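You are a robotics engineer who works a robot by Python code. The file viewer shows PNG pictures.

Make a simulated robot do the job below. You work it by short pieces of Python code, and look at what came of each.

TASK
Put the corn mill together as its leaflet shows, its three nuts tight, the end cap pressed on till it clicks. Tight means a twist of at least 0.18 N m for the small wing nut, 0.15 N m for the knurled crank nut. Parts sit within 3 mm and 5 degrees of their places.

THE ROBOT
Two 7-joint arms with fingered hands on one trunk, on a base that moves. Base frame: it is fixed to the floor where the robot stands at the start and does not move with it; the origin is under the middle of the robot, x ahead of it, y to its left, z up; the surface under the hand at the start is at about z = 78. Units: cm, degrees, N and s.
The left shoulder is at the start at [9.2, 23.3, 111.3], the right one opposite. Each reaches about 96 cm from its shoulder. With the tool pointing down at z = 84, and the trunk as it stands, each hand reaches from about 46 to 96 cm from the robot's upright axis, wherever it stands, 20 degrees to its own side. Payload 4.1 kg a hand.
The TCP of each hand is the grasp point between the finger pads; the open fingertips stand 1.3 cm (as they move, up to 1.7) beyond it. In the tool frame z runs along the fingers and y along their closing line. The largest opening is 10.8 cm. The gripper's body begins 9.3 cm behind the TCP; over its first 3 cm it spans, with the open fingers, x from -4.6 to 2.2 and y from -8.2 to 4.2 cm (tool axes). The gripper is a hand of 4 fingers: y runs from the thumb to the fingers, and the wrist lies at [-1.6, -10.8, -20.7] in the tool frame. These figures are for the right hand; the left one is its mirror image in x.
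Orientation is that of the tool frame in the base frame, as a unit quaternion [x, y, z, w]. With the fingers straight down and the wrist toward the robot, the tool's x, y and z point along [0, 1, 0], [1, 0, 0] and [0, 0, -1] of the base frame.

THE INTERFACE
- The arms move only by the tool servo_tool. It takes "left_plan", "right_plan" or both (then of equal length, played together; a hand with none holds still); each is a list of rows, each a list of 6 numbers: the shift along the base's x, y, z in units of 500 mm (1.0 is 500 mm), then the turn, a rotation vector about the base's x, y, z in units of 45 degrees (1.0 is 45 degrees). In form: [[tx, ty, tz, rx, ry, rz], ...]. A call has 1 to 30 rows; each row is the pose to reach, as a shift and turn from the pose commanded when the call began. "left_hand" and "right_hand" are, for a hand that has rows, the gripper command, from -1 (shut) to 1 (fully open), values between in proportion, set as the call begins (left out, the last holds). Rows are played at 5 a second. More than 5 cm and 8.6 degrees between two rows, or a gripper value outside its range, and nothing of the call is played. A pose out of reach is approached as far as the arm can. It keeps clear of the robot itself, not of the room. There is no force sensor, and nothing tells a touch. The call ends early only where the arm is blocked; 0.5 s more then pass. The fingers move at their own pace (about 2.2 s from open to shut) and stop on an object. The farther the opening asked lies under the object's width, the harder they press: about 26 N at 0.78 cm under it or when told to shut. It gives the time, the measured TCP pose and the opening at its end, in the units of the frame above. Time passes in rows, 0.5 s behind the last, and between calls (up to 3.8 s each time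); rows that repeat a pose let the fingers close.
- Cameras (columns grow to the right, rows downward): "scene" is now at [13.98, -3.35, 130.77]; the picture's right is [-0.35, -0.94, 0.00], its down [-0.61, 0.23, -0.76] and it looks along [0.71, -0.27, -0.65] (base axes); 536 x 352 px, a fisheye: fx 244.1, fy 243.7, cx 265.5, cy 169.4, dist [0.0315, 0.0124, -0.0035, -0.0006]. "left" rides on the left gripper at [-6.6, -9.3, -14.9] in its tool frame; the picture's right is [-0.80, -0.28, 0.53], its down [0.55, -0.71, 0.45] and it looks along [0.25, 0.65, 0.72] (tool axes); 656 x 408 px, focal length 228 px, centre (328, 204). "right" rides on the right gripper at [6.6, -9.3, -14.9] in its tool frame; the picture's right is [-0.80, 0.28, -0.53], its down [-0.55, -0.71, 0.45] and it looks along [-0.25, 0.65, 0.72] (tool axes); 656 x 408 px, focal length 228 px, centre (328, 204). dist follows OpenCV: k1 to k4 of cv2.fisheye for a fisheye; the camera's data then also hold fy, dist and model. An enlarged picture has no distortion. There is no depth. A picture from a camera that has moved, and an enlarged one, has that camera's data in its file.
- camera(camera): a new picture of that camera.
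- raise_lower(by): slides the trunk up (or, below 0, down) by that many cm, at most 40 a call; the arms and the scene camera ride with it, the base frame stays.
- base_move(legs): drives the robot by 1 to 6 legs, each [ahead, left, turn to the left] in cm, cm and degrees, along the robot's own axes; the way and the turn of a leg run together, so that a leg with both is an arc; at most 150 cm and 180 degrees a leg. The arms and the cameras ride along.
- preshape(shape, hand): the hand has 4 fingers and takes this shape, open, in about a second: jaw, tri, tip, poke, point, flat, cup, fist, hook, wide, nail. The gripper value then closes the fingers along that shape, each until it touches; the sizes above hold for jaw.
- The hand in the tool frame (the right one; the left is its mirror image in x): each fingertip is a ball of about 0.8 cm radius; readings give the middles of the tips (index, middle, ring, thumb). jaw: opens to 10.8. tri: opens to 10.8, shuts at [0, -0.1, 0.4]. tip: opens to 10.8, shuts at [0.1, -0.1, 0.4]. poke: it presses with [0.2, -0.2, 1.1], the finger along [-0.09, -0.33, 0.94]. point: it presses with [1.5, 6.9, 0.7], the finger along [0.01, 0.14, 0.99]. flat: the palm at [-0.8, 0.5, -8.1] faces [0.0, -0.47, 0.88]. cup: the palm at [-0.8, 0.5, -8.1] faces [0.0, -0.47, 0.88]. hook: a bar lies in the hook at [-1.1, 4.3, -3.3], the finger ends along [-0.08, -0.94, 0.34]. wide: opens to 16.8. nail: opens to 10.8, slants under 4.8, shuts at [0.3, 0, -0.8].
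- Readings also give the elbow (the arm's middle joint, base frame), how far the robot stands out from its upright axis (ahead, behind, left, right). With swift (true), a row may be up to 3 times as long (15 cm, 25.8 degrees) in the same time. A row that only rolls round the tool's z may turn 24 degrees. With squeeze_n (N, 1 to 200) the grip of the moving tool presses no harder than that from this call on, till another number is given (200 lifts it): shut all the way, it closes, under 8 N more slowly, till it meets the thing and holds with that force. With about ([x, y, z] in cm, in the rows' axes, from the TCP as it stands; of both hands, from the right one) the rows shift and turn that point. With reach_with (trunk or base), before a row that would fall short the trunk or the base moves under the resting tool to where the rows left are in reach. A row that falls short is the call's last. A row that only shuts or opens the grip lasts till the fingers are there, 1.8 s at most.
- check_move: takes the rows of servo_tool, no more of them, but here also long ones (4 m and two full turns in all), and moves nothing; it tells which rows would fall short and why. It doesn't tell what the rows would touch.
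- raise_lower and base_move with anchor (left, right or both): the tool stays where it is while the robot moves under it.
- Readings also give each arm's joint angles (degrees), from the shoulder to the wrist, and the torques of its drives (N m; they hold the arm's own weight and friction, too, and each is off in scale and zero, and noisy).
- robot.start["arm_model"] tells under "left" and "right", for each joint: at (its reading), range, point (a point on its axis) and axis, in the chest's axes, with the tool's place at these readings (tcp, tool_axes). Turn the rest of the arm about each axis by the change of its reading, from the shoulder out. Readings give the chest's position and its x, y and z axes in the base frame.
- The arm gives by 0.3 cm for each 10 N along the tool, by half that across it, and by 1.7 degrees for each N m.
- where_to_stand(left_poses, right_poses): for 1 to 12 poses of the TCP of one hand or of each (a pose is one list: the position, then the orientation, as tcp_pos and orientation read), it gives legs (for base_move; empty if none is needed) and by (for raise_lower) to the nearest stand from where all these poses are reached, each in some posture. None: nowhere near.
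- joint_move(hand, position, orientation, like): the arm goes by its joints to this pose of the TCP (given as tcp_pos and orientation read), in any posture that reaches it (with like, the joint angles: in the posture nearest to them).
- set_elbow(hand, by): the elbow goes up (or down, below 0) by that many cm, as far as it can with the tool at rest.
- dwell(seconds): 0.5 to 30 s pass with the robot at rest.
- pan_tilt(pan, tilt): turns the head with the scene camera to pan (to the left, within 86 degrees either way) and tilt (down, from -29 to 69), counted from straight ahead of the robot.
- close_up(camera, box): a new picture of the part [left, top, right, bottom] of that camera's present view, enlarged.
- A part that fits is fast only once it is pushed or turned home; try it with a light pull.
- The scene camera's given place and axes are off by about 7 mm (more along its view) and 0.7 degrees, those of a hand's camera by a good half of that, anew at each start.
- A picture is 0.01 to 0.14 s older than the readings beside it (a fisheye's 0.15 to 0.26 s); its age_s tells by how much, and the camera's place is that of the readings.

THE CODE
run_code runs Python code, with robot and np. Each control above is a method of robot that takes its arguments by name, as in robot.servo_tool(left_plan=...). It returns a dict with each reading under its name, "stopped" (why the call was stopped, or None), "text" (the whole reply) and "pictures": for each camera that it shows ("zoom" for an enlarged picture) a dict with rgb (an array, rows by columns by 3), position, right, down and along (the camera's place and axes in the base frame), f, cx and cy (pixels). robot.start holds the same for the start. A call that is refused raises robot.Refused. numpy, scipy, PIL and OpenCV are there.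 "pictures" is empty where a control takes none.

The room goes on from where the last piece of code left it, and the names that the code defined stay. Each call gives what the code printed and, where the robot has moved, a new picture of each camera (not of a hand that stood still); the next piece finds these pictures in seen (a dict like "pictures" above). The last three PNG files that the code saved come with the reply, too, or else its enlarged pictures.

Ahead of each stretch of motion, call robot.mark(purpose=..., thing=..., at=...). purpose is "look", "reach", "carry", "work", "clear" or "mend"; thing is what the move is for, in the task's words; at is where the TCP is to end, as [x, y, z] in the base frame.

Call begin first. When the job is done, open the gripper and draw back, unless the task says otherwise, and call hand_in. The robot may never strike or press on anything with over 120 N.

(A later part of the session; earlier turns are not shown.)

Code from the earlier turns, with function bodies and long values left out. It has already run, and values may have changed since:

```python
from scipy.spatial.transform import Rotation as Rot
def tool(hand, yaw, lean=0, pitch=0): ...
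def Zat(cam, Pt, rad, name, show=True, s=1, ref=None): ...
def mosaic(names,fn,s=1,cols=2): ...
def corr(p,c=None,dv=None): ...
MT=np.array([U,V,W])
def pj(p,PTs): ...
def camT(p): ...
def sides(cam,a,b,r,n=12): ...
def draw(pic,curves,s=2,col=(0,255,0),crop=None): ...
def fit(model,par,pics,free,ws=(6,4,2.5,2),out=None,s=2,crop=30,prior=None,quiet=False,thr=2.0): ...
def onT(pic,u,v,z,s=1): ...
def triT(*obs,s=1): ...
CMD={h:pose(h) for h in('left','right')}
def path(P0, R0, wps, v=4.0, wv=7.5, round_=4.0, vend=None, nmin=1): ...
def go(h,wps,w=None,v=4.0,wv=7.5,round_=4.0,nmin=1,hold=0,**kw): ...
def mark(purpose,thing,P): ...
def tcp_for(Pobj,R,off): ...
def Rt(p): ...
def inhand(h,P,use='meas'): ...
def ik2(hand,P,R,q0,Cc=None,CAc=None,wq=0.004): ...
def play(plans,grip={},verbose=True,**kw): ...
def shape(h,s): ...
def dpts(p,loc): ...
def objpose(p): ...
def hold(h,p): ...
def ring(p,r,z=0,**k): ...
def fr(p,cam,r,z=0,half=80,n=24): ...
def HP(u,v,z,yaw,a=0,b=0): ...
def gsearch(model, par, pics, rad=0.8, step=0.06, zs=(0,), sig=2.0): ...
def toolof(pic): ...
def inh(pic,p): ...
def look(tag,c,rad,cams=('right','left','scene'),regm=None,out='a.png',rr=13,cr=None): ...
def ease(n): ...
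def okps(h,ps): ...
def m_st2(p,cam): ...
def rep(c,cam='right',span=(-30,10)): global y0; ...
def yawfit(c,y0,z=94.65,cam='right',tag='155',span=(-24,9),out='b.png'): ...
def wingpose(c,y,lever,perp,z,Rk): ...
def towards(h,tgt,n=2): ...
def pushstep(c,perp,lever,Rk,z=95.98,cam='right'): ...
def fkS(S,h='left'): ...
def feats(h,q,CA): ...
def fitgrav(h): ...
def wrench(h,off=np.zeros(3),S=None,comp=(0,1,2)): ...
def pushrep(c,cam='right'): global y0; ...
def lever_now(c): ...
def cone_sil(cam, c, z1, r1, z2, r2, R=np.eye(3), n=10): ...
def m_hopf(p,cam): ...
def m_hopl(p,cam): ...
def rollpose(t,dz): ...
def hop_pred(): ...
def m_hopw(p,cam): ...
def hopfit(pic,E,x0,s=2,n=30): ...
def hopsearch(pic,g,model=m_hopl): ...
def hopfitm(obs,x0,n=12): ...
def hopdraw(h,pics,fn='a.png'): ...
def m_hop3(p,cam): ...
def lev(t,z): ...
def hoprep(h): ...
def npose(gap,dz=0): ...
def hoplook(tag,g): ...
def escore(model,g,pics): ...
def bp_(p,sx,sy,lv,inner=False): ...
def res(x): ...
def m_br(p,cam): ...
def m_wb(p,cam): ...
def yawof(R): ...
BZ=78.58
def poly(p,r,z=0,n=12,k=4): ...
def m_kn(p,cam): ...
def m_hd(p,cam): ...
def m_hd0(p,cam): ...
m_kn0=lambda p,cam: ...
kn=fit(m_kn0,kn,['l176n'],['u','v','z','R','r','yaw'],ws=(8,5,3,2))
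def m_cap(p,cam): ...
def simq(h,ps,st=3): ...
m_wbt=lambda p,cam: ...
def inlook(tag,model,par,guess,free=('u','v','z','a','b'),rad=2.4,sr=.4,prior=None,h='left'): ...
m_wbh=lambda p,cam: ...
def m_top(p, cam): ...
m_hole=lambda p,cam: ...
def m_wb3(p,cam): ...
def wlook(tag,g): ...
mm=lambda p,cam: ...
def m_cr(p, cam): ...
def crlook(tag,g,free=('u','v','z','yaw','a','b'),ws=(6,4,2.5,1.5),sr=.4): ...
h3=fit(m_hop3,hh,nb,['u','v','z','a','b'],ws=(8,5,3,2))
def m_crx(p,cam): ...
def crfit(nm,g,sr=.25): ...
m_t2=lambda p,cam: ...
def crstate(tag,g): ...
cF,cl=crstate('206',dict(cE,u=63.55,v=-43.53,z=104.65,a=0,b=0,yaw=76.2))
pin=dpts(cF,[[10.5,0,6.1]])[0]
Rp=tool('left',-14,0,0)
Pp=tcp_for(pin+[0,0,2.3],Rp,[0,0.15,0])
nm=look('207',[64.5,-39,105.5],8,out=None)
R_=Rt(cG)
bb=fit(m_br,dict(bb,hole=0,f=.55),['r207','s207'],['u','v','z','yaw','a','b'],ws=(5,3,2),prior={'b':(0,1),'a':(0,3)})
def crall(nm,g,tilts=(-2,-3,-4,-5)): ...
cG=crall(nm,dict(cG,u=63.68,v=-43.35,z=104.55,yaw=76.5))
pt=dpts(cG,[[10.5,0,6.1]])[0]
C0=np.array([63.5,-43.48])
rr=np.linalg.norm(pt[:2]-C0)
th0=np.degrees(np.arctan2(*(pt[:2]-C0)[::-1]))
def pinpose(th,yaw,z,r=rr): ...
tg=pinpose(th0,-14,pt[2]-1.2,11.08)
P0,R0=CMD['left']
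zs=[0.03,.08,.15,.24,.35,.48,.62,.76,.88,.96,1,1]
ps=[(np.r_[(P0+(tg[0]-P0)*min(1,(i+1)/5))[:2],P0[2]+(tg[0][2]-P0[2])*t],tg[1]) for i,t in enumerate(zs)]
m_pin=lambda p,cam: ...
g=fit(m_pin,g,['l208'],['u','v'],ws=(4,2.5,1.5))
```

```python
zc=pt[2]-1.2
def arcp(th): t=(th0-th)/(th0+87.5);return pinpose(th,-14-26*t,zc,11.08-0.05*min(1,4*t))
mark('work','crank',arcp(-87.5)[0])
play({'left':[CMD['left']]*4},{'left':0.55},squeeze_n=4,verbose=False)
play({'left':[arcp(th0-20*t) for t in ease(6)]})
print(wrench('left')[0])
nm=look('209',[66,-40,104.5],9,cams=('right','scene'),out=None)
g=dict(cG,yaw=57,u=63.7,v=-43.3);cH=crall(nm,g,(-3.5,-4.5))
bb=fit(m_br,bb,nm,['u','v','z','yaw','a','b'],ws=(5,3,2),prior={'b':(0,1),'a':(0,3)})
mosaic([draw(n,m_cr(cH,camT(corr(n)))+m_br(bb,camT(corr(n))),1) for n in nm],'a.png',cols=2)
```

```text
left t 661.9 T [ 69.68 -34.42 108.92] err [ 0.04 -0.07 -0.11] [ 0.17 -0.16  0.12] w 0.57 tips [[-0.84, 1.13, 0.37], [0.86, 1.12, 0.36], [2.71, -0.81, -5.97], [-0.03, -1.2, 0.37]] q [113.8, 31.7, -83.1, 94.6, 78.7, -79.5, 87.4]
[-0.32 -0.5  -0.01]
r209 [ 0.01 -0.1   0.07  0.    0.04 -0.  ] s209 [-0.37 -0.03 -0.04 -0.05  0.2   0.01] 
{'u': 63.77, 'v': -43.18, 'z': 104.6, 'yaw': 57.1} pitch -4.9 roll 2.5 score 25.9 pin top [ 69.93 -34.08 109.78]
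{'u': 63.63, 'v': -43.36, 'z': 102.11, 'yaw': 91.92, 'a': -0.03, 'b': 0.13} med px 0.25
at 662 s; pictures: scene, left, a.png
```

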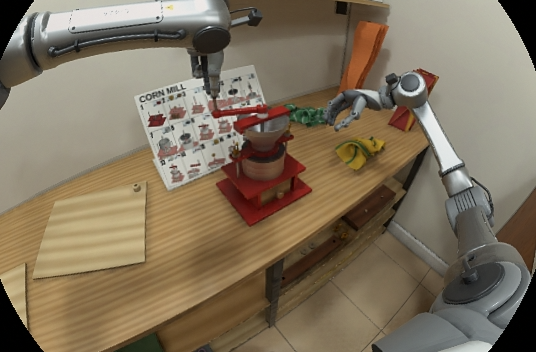

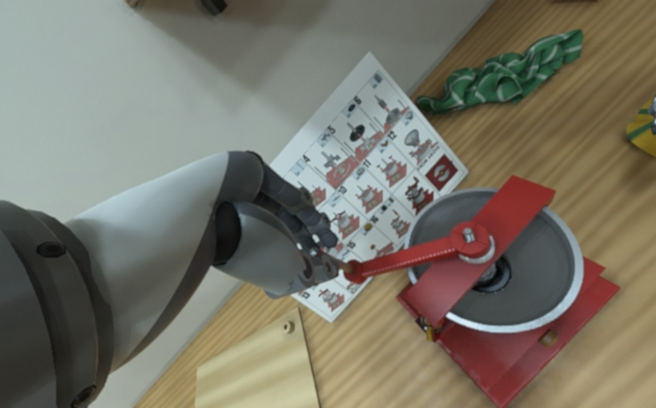

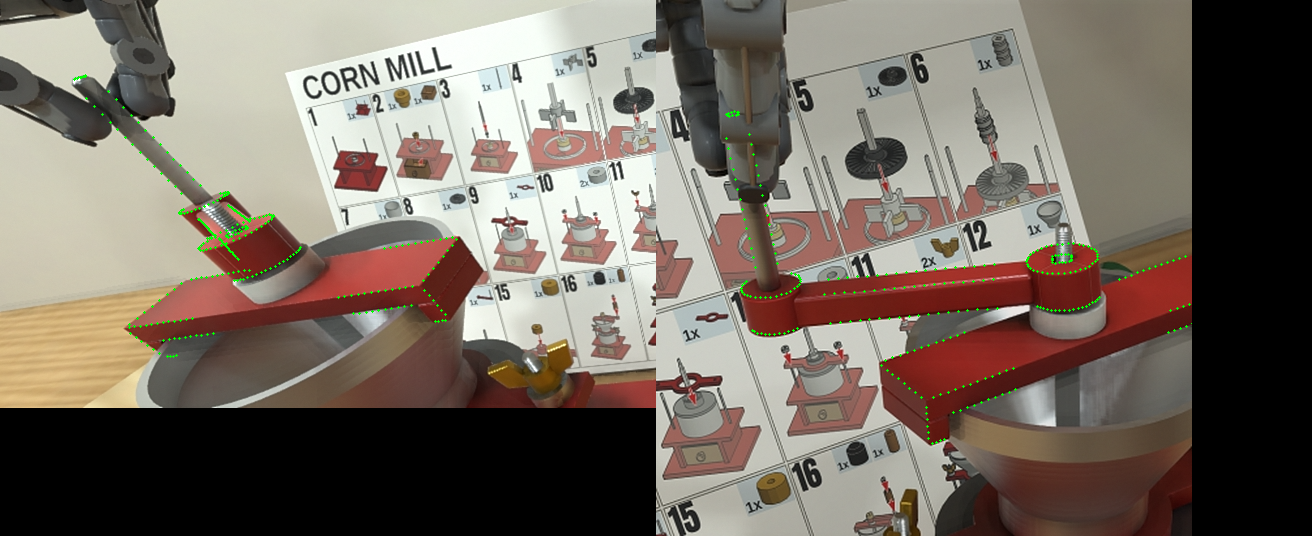

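```python
th1=th0-20;ps=[arcp(th1+(-88.5-th1)*t) for t in ease(22)];assert okps('left',ps)[0]
play({'left':ps})
nm=look('210',[63.5,-47,104.5],9,cams=('right','scene'),out=None)
g=dict(cG,yaw=-87,u=63.5,v=-43.7);cI=crall(nm,g,(-3.5,-4.5))
g=dict(bb,v=-43.55,u=63.55);g=gsearch(m_br,g,nm,.4);bb=fit(m_br,g,nm,['u','v','z','yaw','a','b'],ws=(5,3,2),prior={'b':(0,1),'a':(0,3)})
mosaic([draw(n,m_cr(cI,camT(corr(n)))+m_br(bb,camT(corr(n))),1) for n in nm],'a.png',cols=2)
```

```text
left t 666.7 T [ 63.83 -54.55 108.97] err [ 0.1  -0.05 -0.06] [ 0.23 -0.12  0.15] w 0.57 tips [[-0.84, 1.13, 0.37], [0.86, 1.12, 0.36], [2.71, -0.81, -5.97], [-0.03, -1.2, 0.37]] q [117.7, 2.3, -78.0, 55.6, 83.6, -69.5, 57.5]
r210 [ 0.01 -0.07  0.03 -0.01  0.09 -0.02] s210 [-0.21 -0.03 -0.1  -0.04  0.05 -0.03] 
{'u': 63.52, 'v': -43.75, 'z': 104.65, 'yaw': -87.0} pitch -4.1 roll -0.5 score 13.7 pin top [ 64.14 -54.64 109.98]
{'u': 63.82, 'v': -43.26, 'z': 102.13, 'yaw': 90.63, 'a': -0.03, 'b': -0.06} med px 0.25
at 667 s; pictures: scene, left, a.png
```

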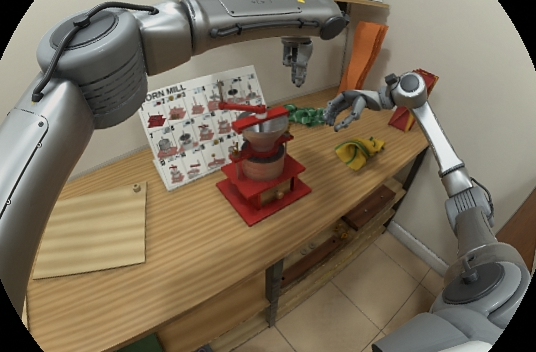

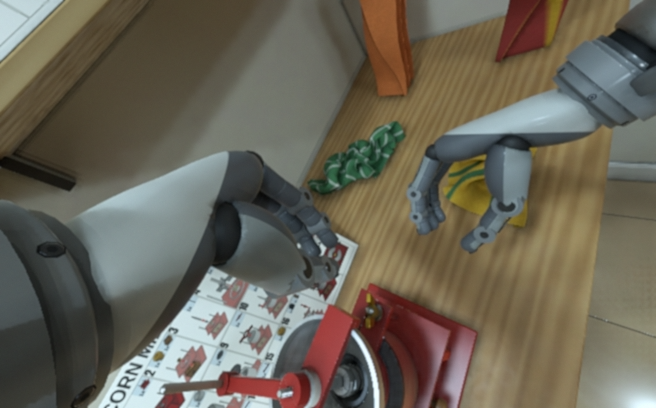

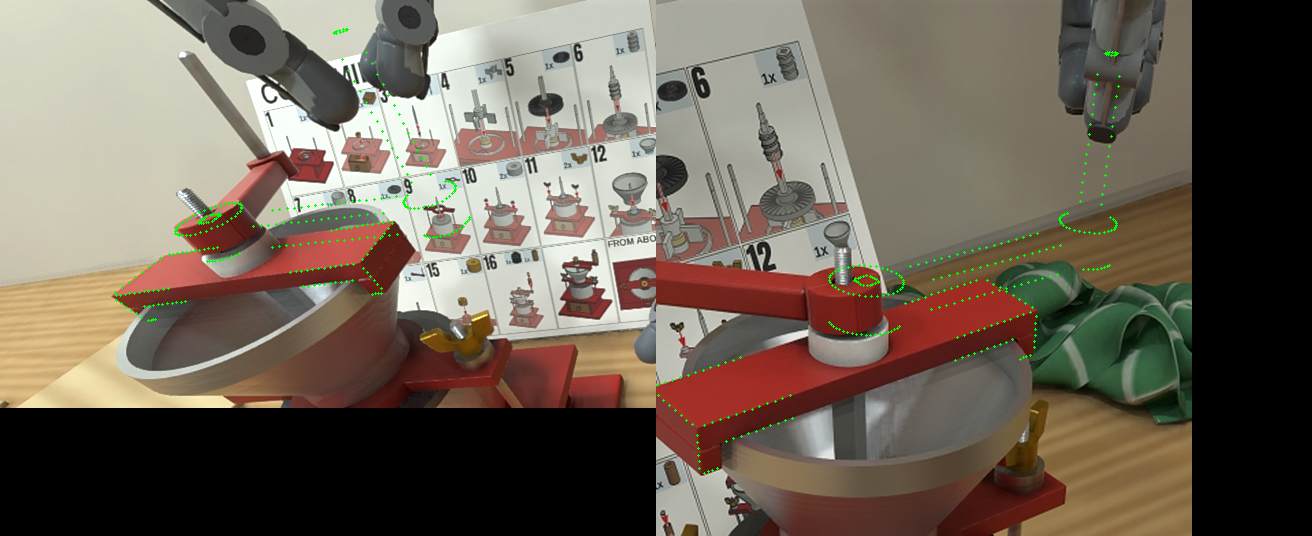

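```python
nm=look('211',[68,-41,105],9,out=None)
X,e=triT(('r210',185,55),('l211',*pj(corr('l211'),[onT('l211',0,0,110)])[0])) if False else (None,None)
best=[]
for y in range(10,50,2):
    g=dict(cH,u=63.95,v=-43.15,yaw=y);yy=np.radians(y);e=Rot.from_rotvec(np.radians(-5)*np.array([np.sin(yy),-np.cos(yy),0])).as_euler('xyz',degrees=True);g.update(a=e[0],b=e[1]);g['ref']=dict(g)
    best.append((escore(m_cr,g,nm),y,g))
s,y,g=max(best,key=lambda t:t[0]);print(s,y)
cI=crall(nm,g,(-4,-5,-6))
h3=fit(m_hop3,h3,['r210','s210'],['u','v','z','a','b'],ws=(8,5,3,2))
mosaic([draw(n,m_cr(cI,camT(corr(n))),1) for n in nm],'a.png',cols=2)
```

```text
r211 [ 0.   -0.07  0.04 -0.01  0.09 -0.02] l211 [ 0.02 -0.01 -0.02 -0.1   0.02 -0.01] s211 [-0.21 -0.03 -0.09 -0.04  0.04 -0.04] 
22.20489141995192 32
{'u': 64.0, 'v': -43.1, 'z': 104.65, 'yaw': 31.16} pitch -5.8 roll 1.2 score 26.9 pin top [ 73.52 -37.46 109.65]
{'u': 63.56, 'v': -43.37, 'z': 101.26, 'a': -0.03, 'b': -0.07} med px 0.22
at 667 s; pictures: a.png
```

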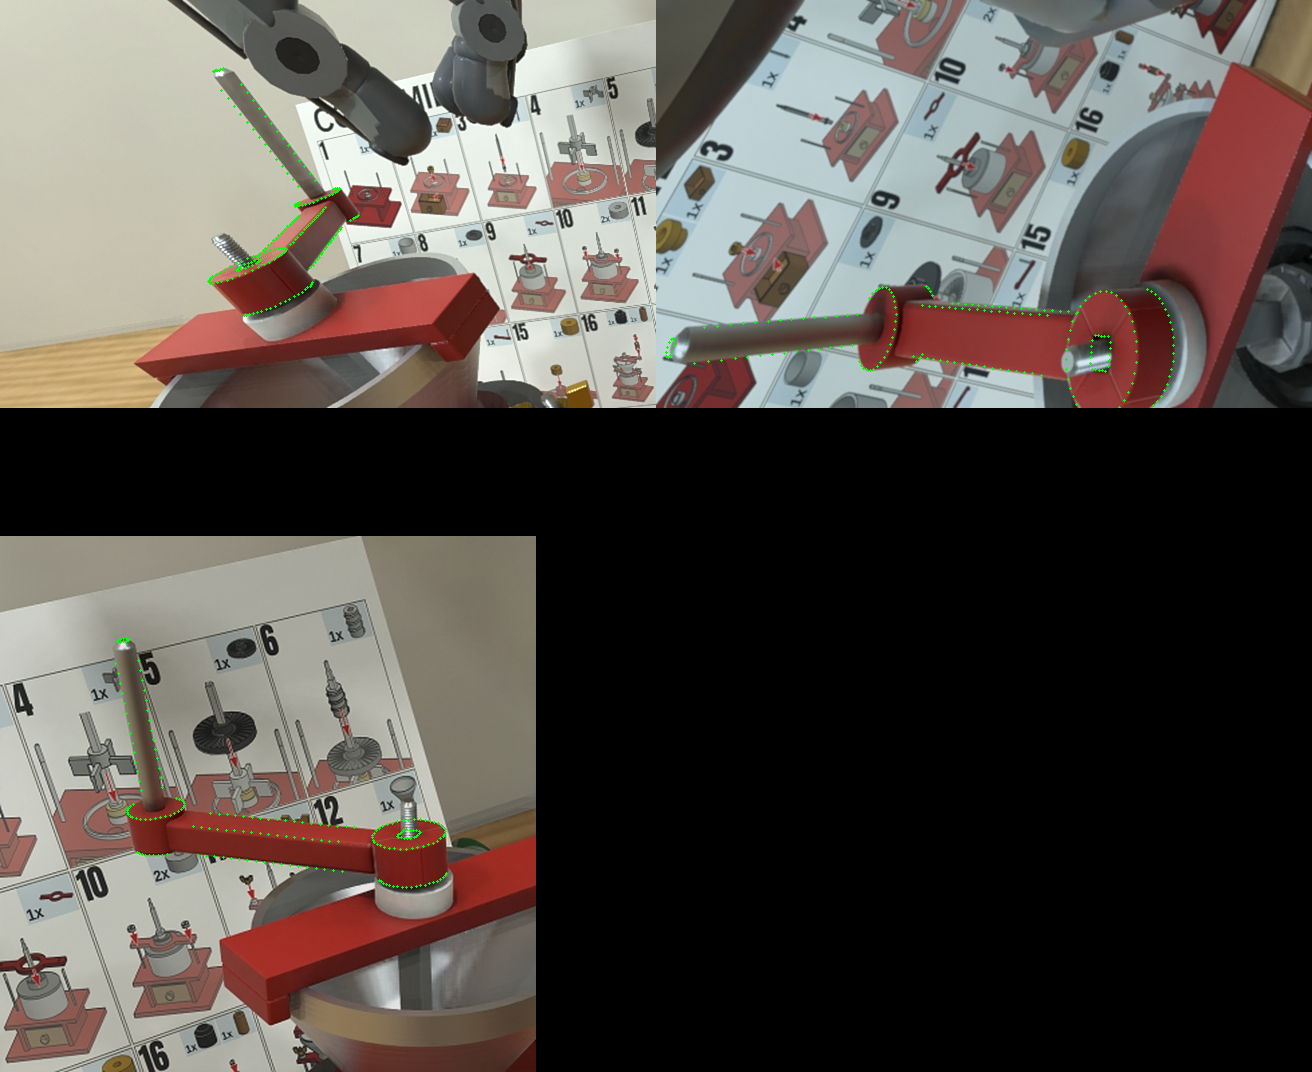

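```python
ims=[]
for n in ['l176n','l177n','l183n','l184n']:
    g=dict(kn,z=80.15,Hh=1.57,R=1.27,hole=1);g['ref']=dict(g);g=gsearch(m_kn,g,[n],.4,.03)
    best=[]
    for Hh in np.arange(1.2,1.9,.05):
        q=dict(g,Hh=Hh);q['ref']=dict(q);best.append((escore(m_kn,q,[n]),Hh))
    g['Hh']=max(best)[1];g['ref']=dict(g)
    g=fit(m_kn,g,[n],['u','v','Hh','R','yaw'],ws=(6,4,2));print(n,camT(corr(n)).round(1))
    ims.append(draw(n,m_kn(g,camT(corr(n))),1))
mosaic(ims,'a.png',cols=2)
```

```text
{'u': 65.51, 'v': 57.03, 'Hh': 1.63, 'R': 1.25, 'yaw': -19.62} med px 0.34
l176n [62.  51.3 97.5]
{'u': 65.58, 'v': 57.06, 'Hh': 1.46, 'R': 1.28, 'yaw': -19.75} med px 0.28
l177n [62.  51.2 96.7]
{'u': 65.47, 'v': 56.94, 'Hh': 1.84, 'R': 1.22, 'yaw': -19.98} med px 0.42
l183n [64.6 51.5 99. ]
{'u': 65.53, 'v': 57.05, 'Hh': 1.58, 'R': 1.27, 'yaw': -19.72} med px 0.36
l184n [64.3 51.8 95.4]
at 667 s; pictures: a.png
```

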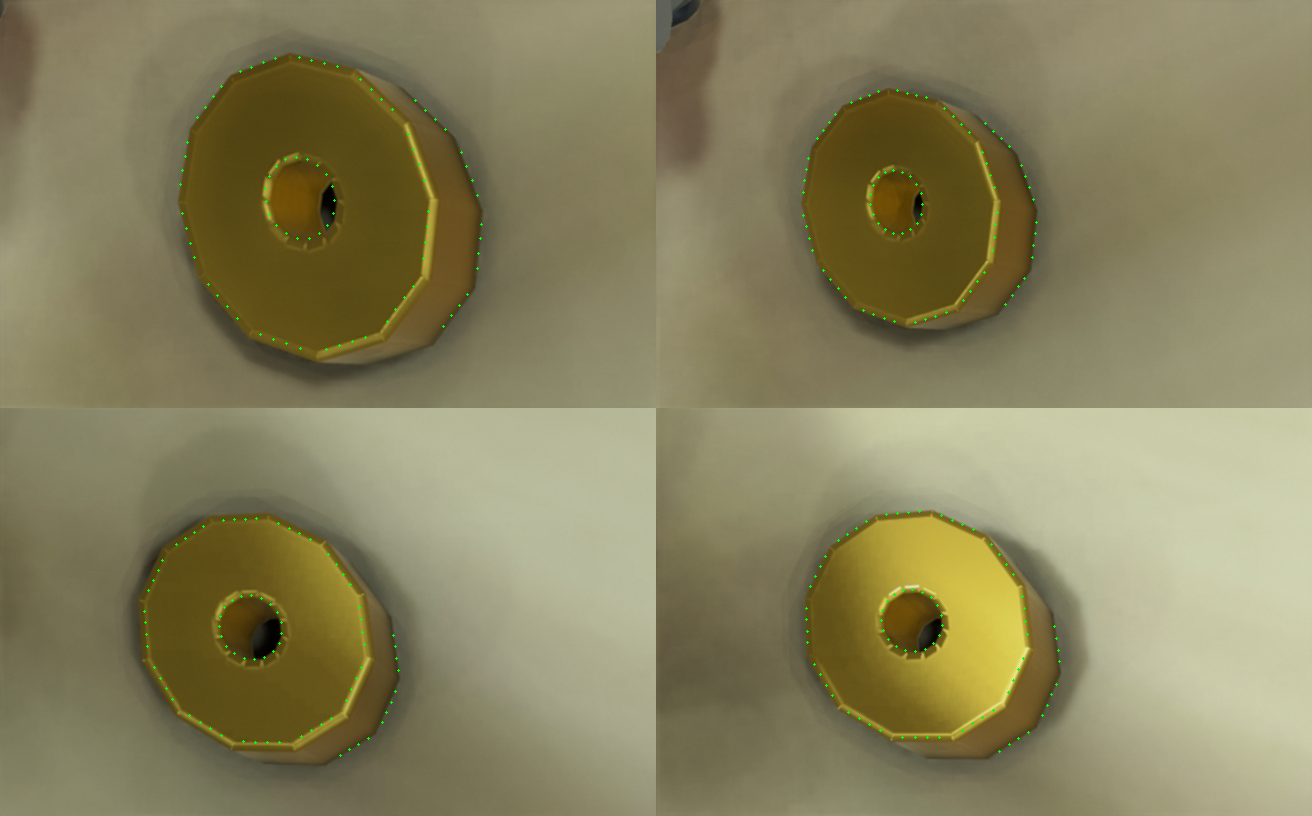

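```python
kn=dict(kn,u=65.52,v=57.06,z=80.06,Hh=1.48,R=1.29,yaw=-19.7);kn['ref']=dict(kn)
Rk=tool('left',-4.7,0,3);Pk=tcp_for([kn['u'],kn['v'],BZ],Rk,[-.18,-.05,.23]);P0,R0=CMD['left']
wps=[(P0+[0,3,3.5],None),([64.5,-38,113],tool('left',-22)),([66.5,-22,112],tool('left',-12)),([70.5,10,103],tool('left',-10)),(Pk+[0.3,-4,9],Rk),(Pk+[0,0,3.6],Rk)]
ps=path(*CMD['left'],wps,4.6,7.5,3);ok=okps('left',ps);print(len(ps),ok);assert ok[0]
mark('reach','knurled crank nut',Pk)
play({'left':ps})
shape('left','nail')
Zat('left',[65.5,57.06,79.5],2.4,'l212',False)
k1=gsearch(m_kn,kn,['l212'],.5,.04);k1['ref']=dict(k1);k1=fit(m_kn,k1,['l212'],['u','v','yaw'],ws=(5,3,2));print(inh('l212',k1))
k2=fit(m_kn,k1,['l212'],['u','v','Hh','R'],ws=(4,2))
for nm_,c,r in [('l212d',(60.44,64.27,81.5),4.5),('l212k',(67.7,48.7,79.5),2)]:
    try: Zat('left',c,r,nm_,False)
    except Exception as e: print(nm_,e)
mosaic([draw('l212',m_kn(k1,camT(corr('l212'))),1),'l212d','l212k'],'a.png',cols=2)
```

```text
29 (True, 'every row is in reach')
left t 673.4 T [65.74 57.29 82.46] err [0.17 0.05 0.05] [ 0.11  0.1  -0.3 ] w 0.57 tips [[-0.84, 1.13, 0.37], [0.86, 1.12, 0.36], [2.71, -0.81, -5.97], [-0.03, -1.2, 0.37]] q [89.1, 120.5, -124.2, 96.3, 119.5, -19.1, -18.2]
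left t 674.3 T [65.72 57.3  82.46] err [0.15 0.07 0.05] [ 0.1  0.1 -0.2] w 10.26 tips [[-0.23, 5.88, 0.36], [1.07, -0.33, -5.03], [2.71, -0.81, -5.97], [0.71, -5.96, 0.36]] q [89.1, 120.6, -124.3, 96.3, 119.5, -19.2, -18.2]
{'u': 65.58, 'v': 57.07, 'yaw': -18.56} med px 0.57
[-0.28 -0.18  2.41]
{'u': 65.58, 'v': 57.07, 'Hh': 1.45, 'R': 1.29} med px 0.37
at 674 s; pictures: scene, left, a.png
```

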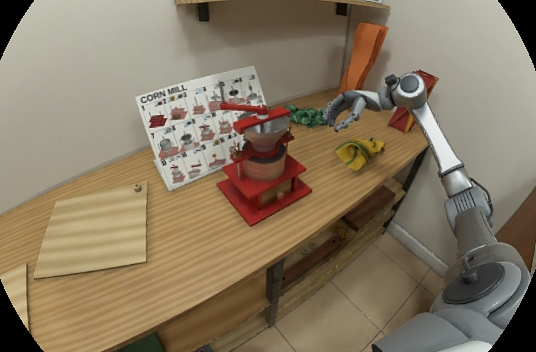

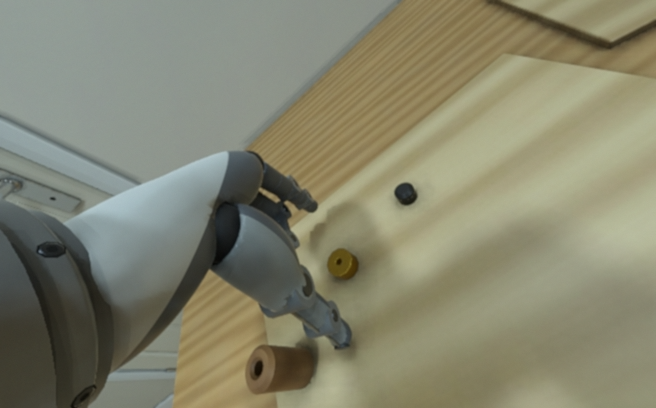

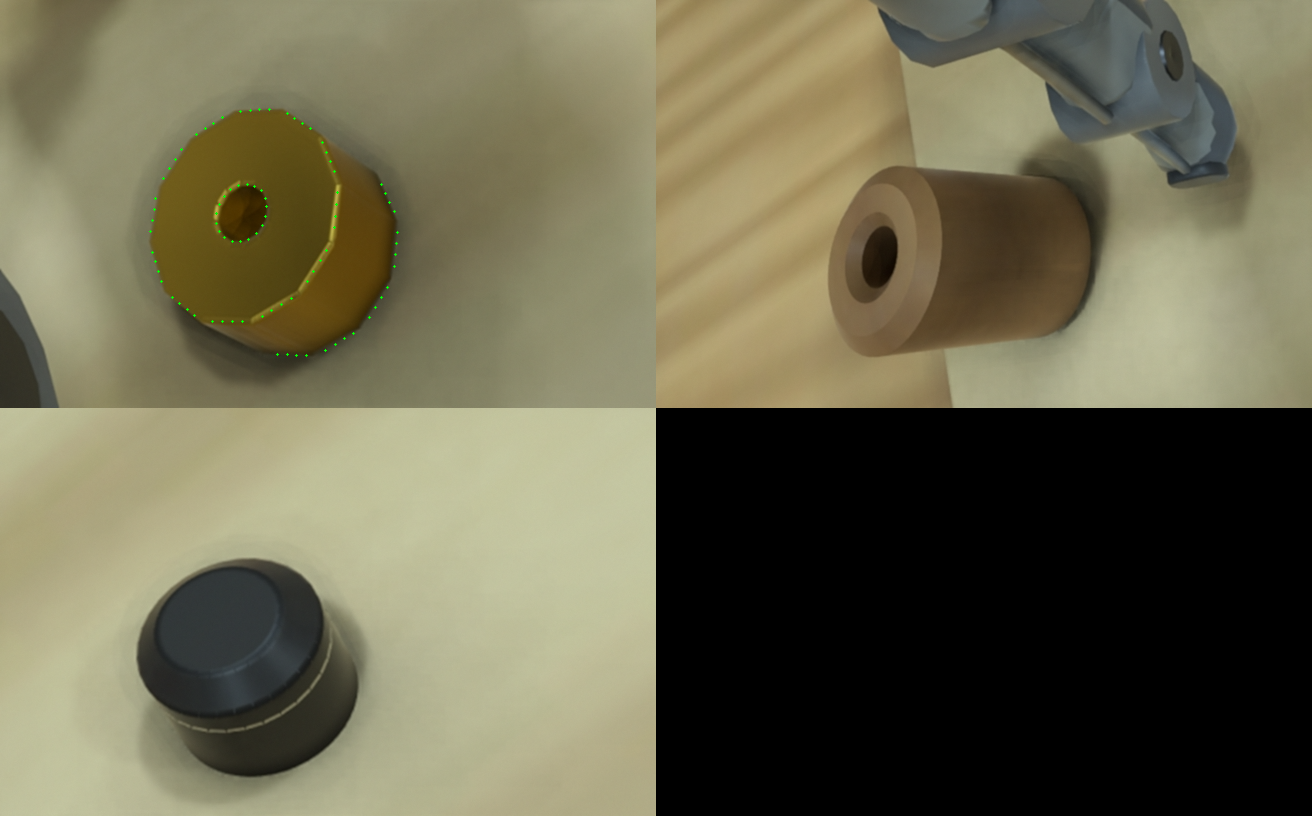

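```python
ih=inh('l212',k1);Pc,Rc=CMD['left']
d=MT@(Rc@(ih-np.array([-.12,-.05,-1.12])));Pk=Pc+d;print(Pk)
zs=np.array([3.35,3.2,3.0,2.75,2.45,2.1,1.7,1.3,.9,.55,.28,.1,0])*(-d[2]/3.45)
ps=[(np.r_[(Pc+(Pk-Pc)*min(1,(i+1)/5))[:2],Pk[2]+z],Rc) for i,z in enumerate(zs)]
play({'left':ps},{'left':3.5})
def m_kn2(p,cam):
    cs=m_kn(p,cam);return cs
Zat('left',[65.5,57.06,79.5],2.6,'l213',False)
k1=gsearch(m_kn,k1,['l213'],.4,.04);k1['ref']=dict(k1);k1=fit(m_kn,k1,['l213'],['u','v','yaw'],ws=(5,3,2));print(inh('l213',k1),wrench('left')[0])
draw('l213',m_kn(k1,camT(corr('l213'))),1).save('a.png')
```

```text
[65.62 57.07 78.88]
left t 677.4 T [65.69 57.03 78.86] err [ 0.07 -0.04 -0.02] [ 0.1  0.1 -0.2] w 3.52 tips [[-0.11, 2.47, -0.72], [1.02, -0.5, -5.05], [2.71, -0.81, -5.97], [0.1, -2.62, -0.95]] q [91.9, 116.7, -132.5, 93.9, 128.6, -14.0, -26.1]
{'u': 65.53, 'v': 57.07, 'yaw': -29.86} med px 0.66
[-0.09 -0.09 -1.26] [-1.42 -0.86  0.32]
at 677 s; pictures: scene, left, a.png
```

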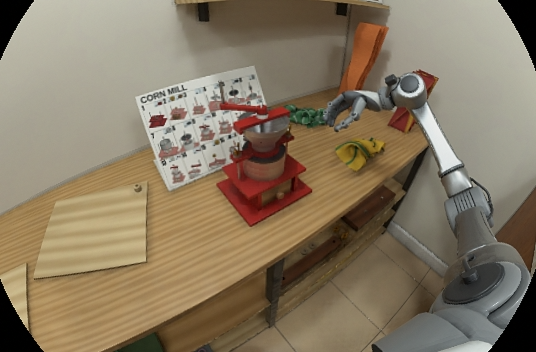

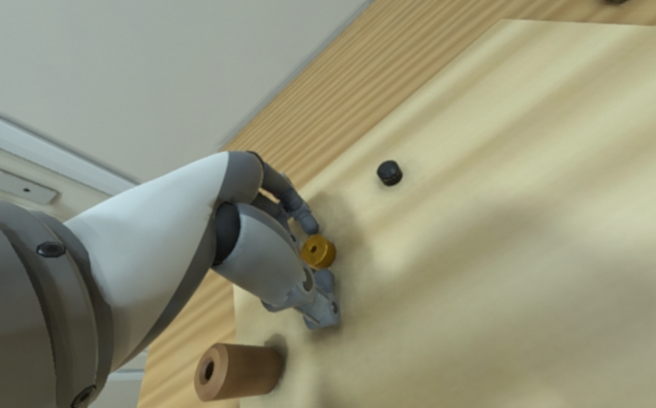

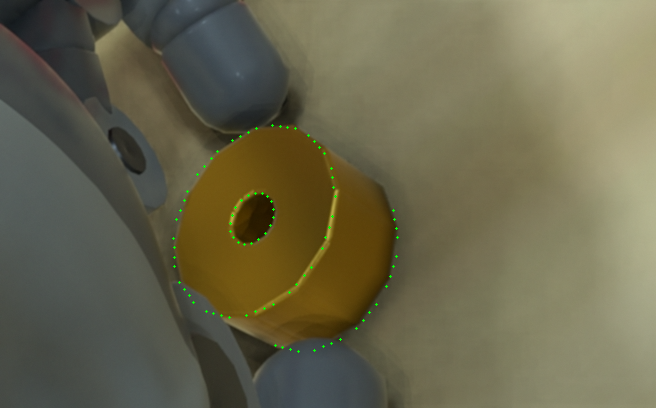

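```python
Pc,Rc=CMD['left'];Pk=Pc+[0,0,-0.1]
play({'left':[(Pk,Rc)]*7},{'left':0},squeeze_n=6)
mark('carry','knurled crank nut',[64,-43.1,105.3])
play({'left':[(Pk+[0,0,z],Rc) for z in (.25,.7,1.2,1.6,1.8)]})
def m_knr(p,cam):
    # the nut as a round body, away from the pinch line
    y=p['py'];o=[ring(p,p['r'],n=18)];q0=p.get('ref',p);d=np.degrees(np.arctan2(cam[1]-q0['v'],cam[0]-q0['u']));pp=dict(p,yaw=0)
    for a in(y+90,y-90):
        o+=[ring(pp,p['R'],n=14,a0=a-55,a1=a+55)]
        k=((d-a+180)%360-180)
        if abs(k)<100: lo,hi=max(-55,k-75),min(55,k+75);o+=[ring(pp,p['R'],-p['Hh'],n=14,a0=a+lo,a1=a+hi)]
    return o
KN=dict(R=1.26,r=.34,Hh=1.46,a=0,b=0,yaw=0)
k3,im=inlook('l214',m_knr,dict(KN,py=-4.7),[-.1,-.05,-1.3]);im.save('a.png')
```

```text
left t 679.2 T [65.68 57.04 78.83] err [ 0.06 -0.03  0.05] [ 0.15  0.35 -0.2 ] w 2.25 tips [[-0.15, 1.68, -0.81], [0.89, -0.4, -6.07], [2.66, -0.71, -6.78], [0.0, -2.08, -0.99]] q [92.2, 116.5, -132.8, 93.8, 129.1, -14.0, -26.5]
left t 680.7 T [65.71 57.13 80.44] err [ 0.1   0.06 -0.14] [ 0.15  0.35 -0.2 ] w 2.26 tips [[-0.15, 1.68, -0.81], [0.92, -0.25, -6.27], [2.76, -0.5, -7.12], [0.01, -2.01, -0.86]] q [89.3, 118.5, -127.7, 95.5, 123.3, -15.9, -21.3]
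{'u': 65.46, 'v': 57.13, 'z': 81.65, 'a': -0.36, 'b': 0.89} med px 0.49
l214 [-0.05 -0.08 -1.26] score 19.4
at 681 s; pictures: scene, left, a.png
```

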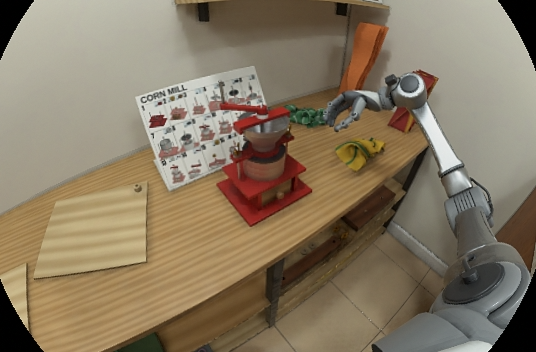

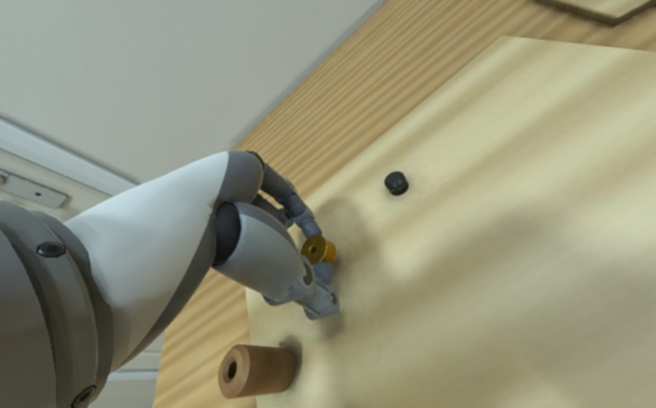

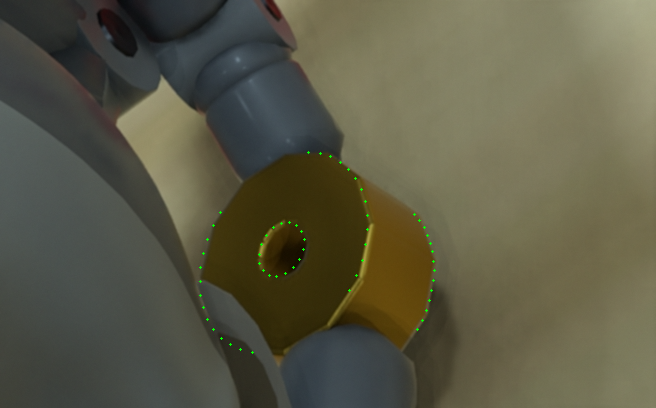

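```python
Pt,Rtl=toolof('l214');Pn,Rn=objpose(dict(k3,yaw=-4.7));H=(Rtl.T@((Pn-Pt)@MT),Rtl.T@Rn)
def mkpath(y0):
    tg=HP(64.0,-43.15,108.4,y0);P0,R0=CMD['left']
    wps=[(P0+[0.5,-2,6],None),([70.5,10,101],tool('left',-10,0,3)),([65.5,-24,111],tool('left',-5,0,3)),(tg[0]+[0.2,3,2.2],tg[1]),tg]
    return path(*CMD['left'],wps,4.4,7.5,4)
for y0 in (25,10):
    ps=mkpath(y0);print(y0,len(ps),okps('left',ps))
    ps2=ps[::3]+[ps[-1]]+[HP(63.7,-43.4,106.3,y) for y in np.arange(y0,-171,-15)]
    print(okps('left',ps2),len(ps[::3])+1)
q=[115,14,-84,85,77,-89,110]
for y in range(60,-171,-20):
    q,e=ik2('left',*HP(63.7,-43.4,106.3,y),q);print(y,q.round(0),round(e,2))
```

```text
25 27 (True, 'every row is in reach')
(False, 'left hand would fall short: row 23, 24 (row 23: the arm is stretched; short by 0.1 cm and 12.0 degrees; no clear posture reaches the last pose from here; it does with the') 10
10 27 (True, 'every row is in reach')
(False, 'left hand would fall short: row 22, 23 (row 22: the arm is stretched; short by 0.2 cm and 12.0 degrees; no clear posture reaches the last pose from here; it does with the') 10
60 [ 125.  -19. -108.   22.  114. -112.  127.] 1.47
40 [ 130.   -8. -107.   46.  112.  -99.  122.] 0.01
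20 [ 132.    2. -106.   67.  104.  -85.  117.] 0.0
0 [ 131.   10. -105.   81.   95.  -72.  108.] 0.0
-20 [ 129.   17. -104.   89.   87.  -61.   97.] 0.0
-40 [ 125.   22. -102.   93.   83.  -49.   80.] 0.0
-60 [120.  26. -97.  92.  88. -41.  55.] 0.0
-80 [112.  27. -85.  87. 100. -44.  21.] 0.01
-100 [104.  23. -72.  76. 112. -56. -12.] 0.01
-120 [102.  16. -62.  60. 120. -72. -40.] 0.01
-140 [106.   2. -52.  30. 119. -94. -69.] 0.02
-160 [ 106.   -6.  -24.   21.   92. -110.  -87.] 2.29
at 681 s; pictures: scene
```

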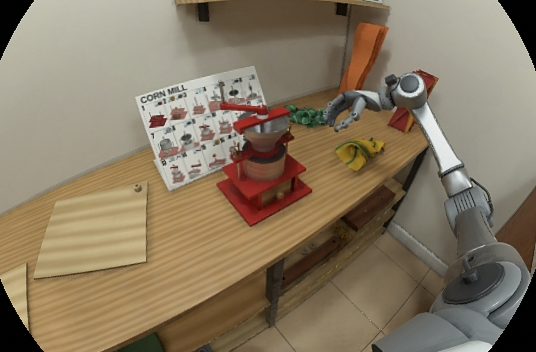

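```python
play({'left':mkpath(25)})
nm=look('215',[64,-43.15,106.6],2.8,out=None)
k4,im=inlook('l215i',m_knr,dict(KN,py=25),[-.05,-.08,-1.26])
k5=gsearch(m_knr,k4,nm,.3,.04,zs=(-.15,0,.15));k5=fit(m_knr,k5,nm,['u','v','z','a','b'],ws=(6,4,2.5,1.5))
def m_thr(p,cam): return [ring(p,.2,0,n=14)]+sides(cam,*dpts(p,[[0,0,-.2],[0,0,-1.1]]),.27,8)
t7=gsearch(m_thr,dict(u=64,v=-43.15,z=105.93,a=-.7,b=1.1),['r215','s215'],.3,.03,zs=(-.1,0,.1));t7=fit(m_thr,t7,['r215','s215'],['u','v','z'],ws=(4,2.5,1.5))
mosaic([draw(n,m_knr(k5,camT(corr(n)))+m_thr(t7,camT(corr(n))),1) for n in nm]+[im],'a.png',cols=2)
```

```text
left t 686.6 T [ 64.25 -43.3  107.21] err [ 0.13 -0.28  0.06] [-0.19 -0.17 -0.15] w 1.89 tips [[-0.21, 1.56, -0.73], [0.92, -0.25, -6.27], [2.76, -0.5, -7.12], [-0.06, -1.87, -0.93]] q [123.1, 3.7, -88.5, 64.7, 89.7, -101.6, 119.4]
r215 [-0.01 -0.05 -0.02 -0.14  0.03 -0.04] l215 [ 0.01  0.24  0.18 -0.02 -0.08  0.02] s215 [-0.35 -0.14 -0.08 -0.14  0.15 -0.  ] 
{'u': 64.08, 'v': -43.22, 'z': 107.94, 'a': 0.89, 'b': -0.89} med px 0.41
l215i [ 0.16 -0.04 -0.8 ] score 21.7
{'u': 64.0, 'v': -43.34, 'z': 108.11, 'a': 1.29, 'b': -0.76} med px 0.46
{'u': 64.02, 'v': -43.09, 'z': 105.93} med px 0.29
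at 687 s; pictures: scene, left, a.png
```

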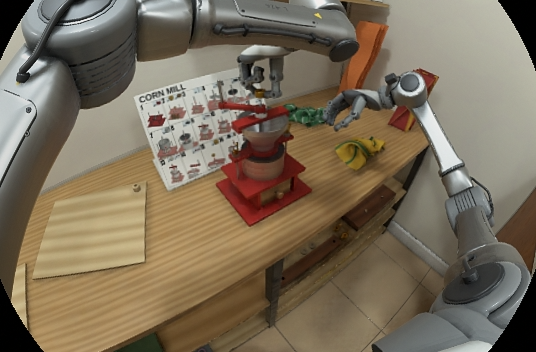

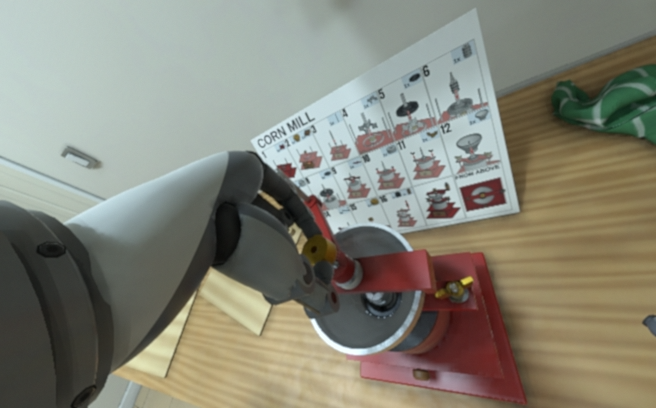

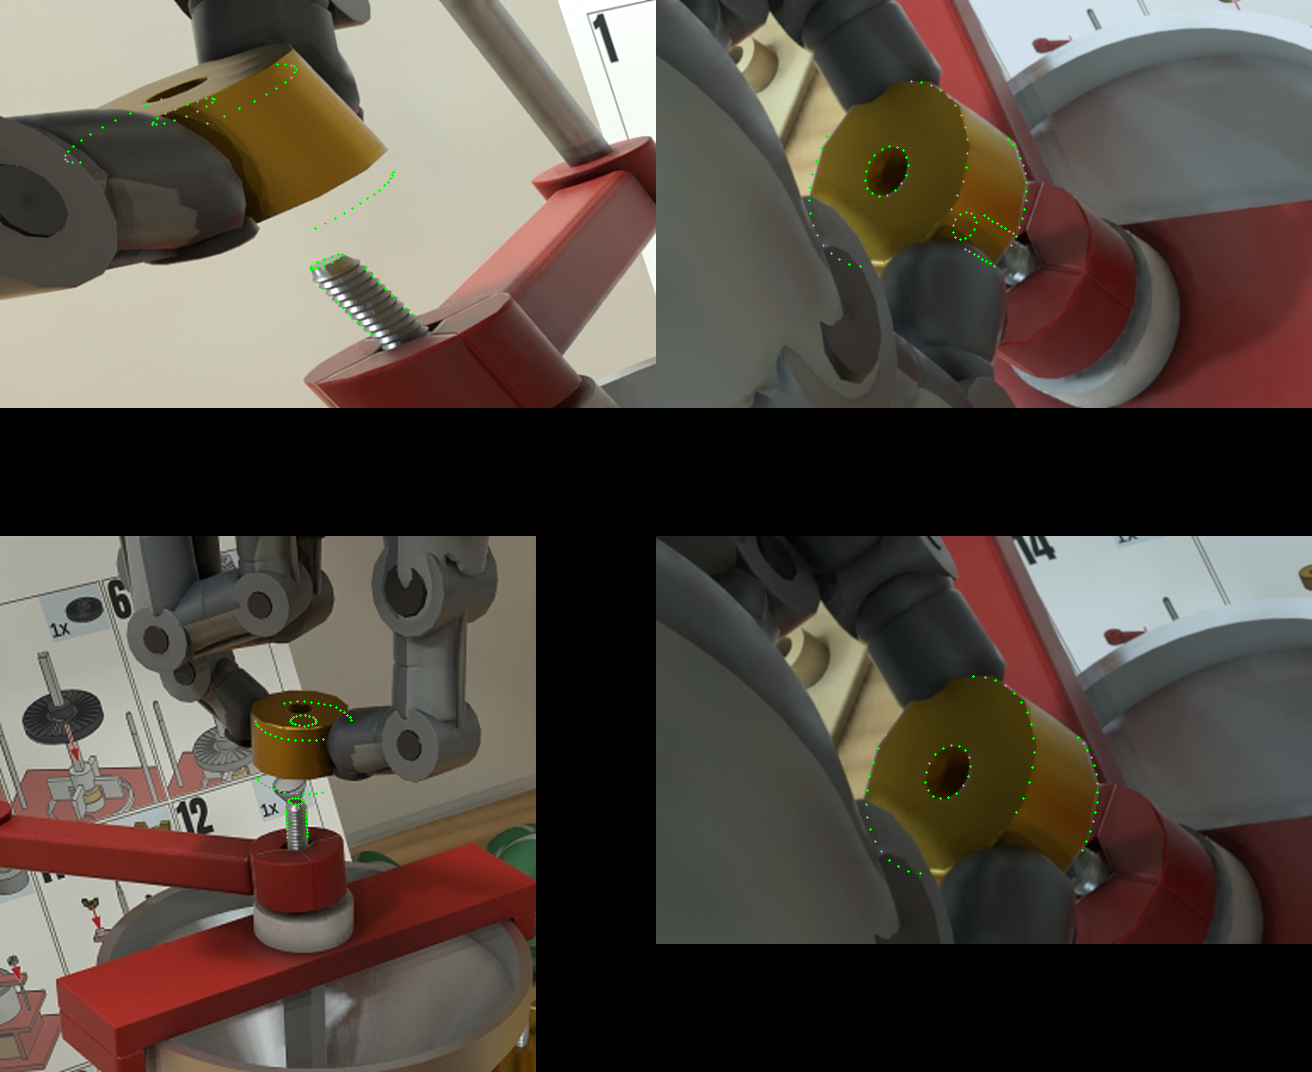

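```python
def m_kns(p,cam):
    # side views: hole, top rim, silhouettes and the near bottom rim
    cs=[ring(p,p['r'],n=16),ring(p,p['R'],n=40),fr(p,cam,p['R'],-p['Hh'],70,20)]+sides(cam,*dpts(p,[[0,0,-.1],[0,0,-p['Hh']+.1]]),p['R'],8);return cs
g=dict(KN,u=64.0,v=-43.25,z=108.4,R=1.27);g=gsearch(m_kns,g,['r215','s215'],.3,.03,zs=(-.1,0,.1));k5=fit(m_kns,g,['r215','s215'],['u','v','z','a','b','Hh'],ws=(5,3,1.5))
print(dpts(k5,[[0,0,-k5['Hh']]]),inhand('left',[k5['u'],k5['v'],k5['z']],'cmd'))
mosaic([draw(n,m_kns(k5,camT(corr(n)))+m_thr(t7,camT(corr(n))),1) for n in nm],'a.png',cols=2)
```

```text
{'u': 64.16, 'v': -43.34, 'z': 108.33, 'a': 0.47, 'b': 0.02, 'Hh': 1.41} med px 0.35
[[ 64.16 -43.33 106.92]] [-0.3  -0.03 -1.19]
at 687 s; pictures: a.png
```

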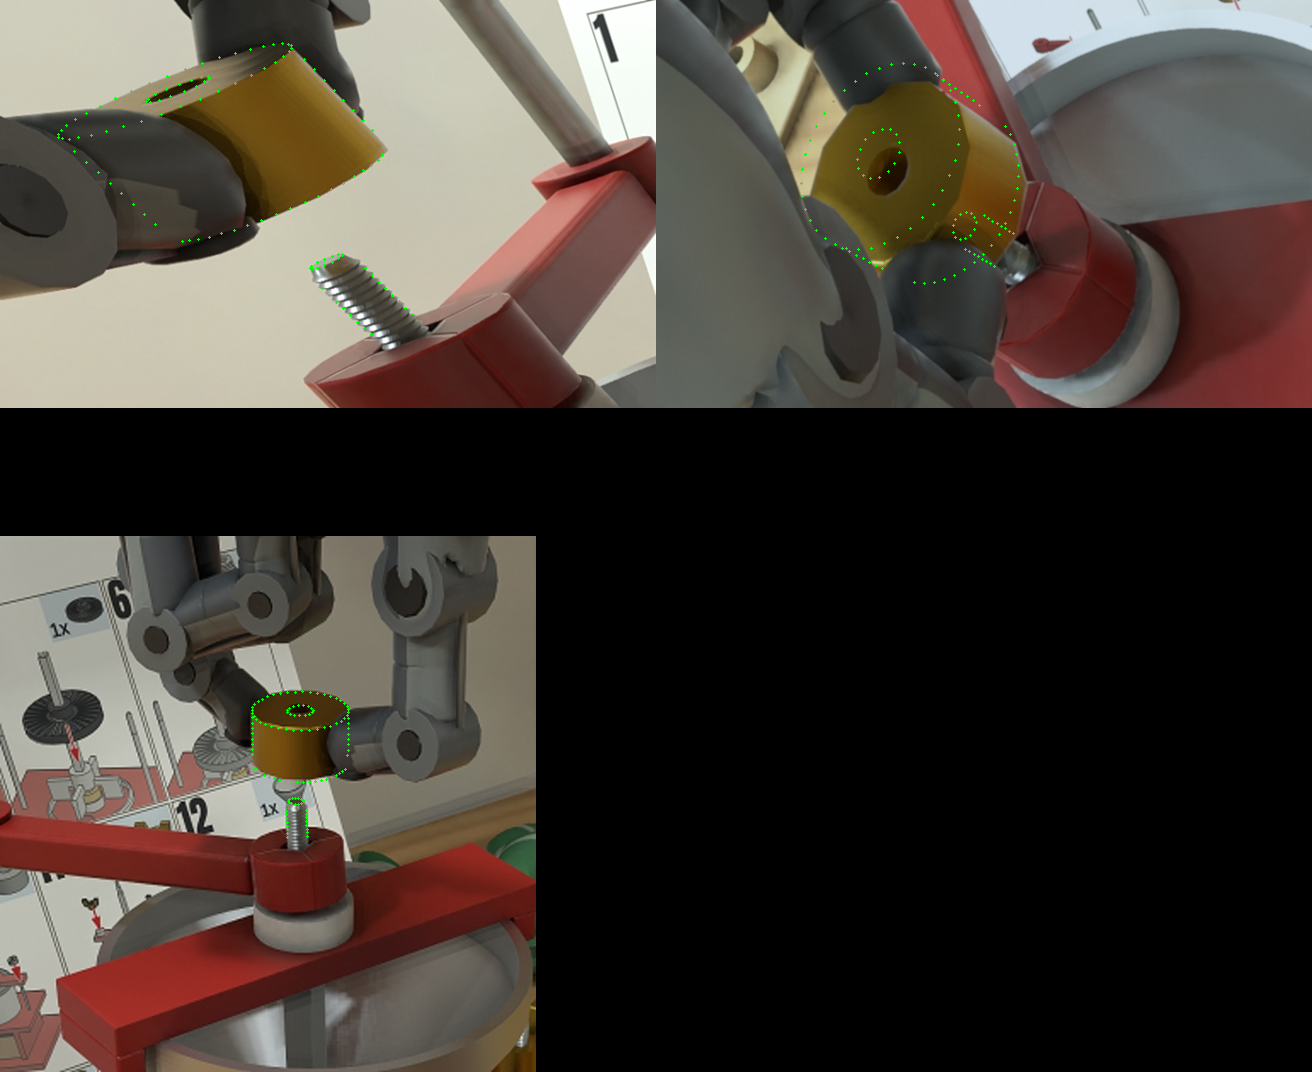

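```python
KN.update(Hh=1.41,R=1.27)
H=hold('left',dict(k5,yaw=25))
go('left',[HP(64.02,-43.09,107.55,25,a=-.4,b=.6)],v=0.35,wv=2)
def nlook(tag,g,tip=True,rad=2.6):
    global t7
    nm=look(tag,[g['u'],g['v'],g['z']-1.2],rad,cams=('right','scene'),out=None)
    p=gsearch(m_kns,g,nm,.35,.03,zs=(-.2,-.1,0,.1,.2));p=fit(m_kns,p,nm,['u','v','z','a','b'],ws=(5,3,1.5));print('bottom',dpts(p,[[0,0,-p['Hh']]])[0],'score',round(escore(m_kns,p,nm),1))
    if tip: t7=fit(m_thr,t7,nm,['u','v'],ws=(4,2.5,1.5))
    mosaic([draw(n,m_kns(p,camT(corr(n)))+(m_thr(t7,camT(corr(n))) if tip else []),1) for n in nm],'a.png',cols=2);return p
k6=nlook('216',dict(k5,u=64.03,v=-43.12,z=107.55))
```

```text
left t 688.8 T [ 64.06 -42.66 106.38] err [0.09 0.13 0.01] [ 0.02 -0.23 -0.32] w 1.93 tips [[-0.21, 1.56, -0.73], [0.92, -0.25, -6.27], [2.76, -0.5, -7.12], [-0.06, -1.87, -0.93]] q [122.3, 5.3, -88.2, 68.1, 89.7, -101.1, 121.4]
r216 [-0.01 -0.04 -0.01 -0.15  0.02 -0.01] s216 [-0.32 -0.18 -0.11 -0.19  0.18  0.03] 
{'u': 63.89, 'v': -42.83, 'z': 107.65, 'a': -0.53, 'b': 0.92} med px 0.48
bottom [ 63.87 -42.85 106.24] score 21.9
{'u': 64.02, 'v': -43.09} med px 0.25
at 689 s; pictures: scene, left, a.png
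```

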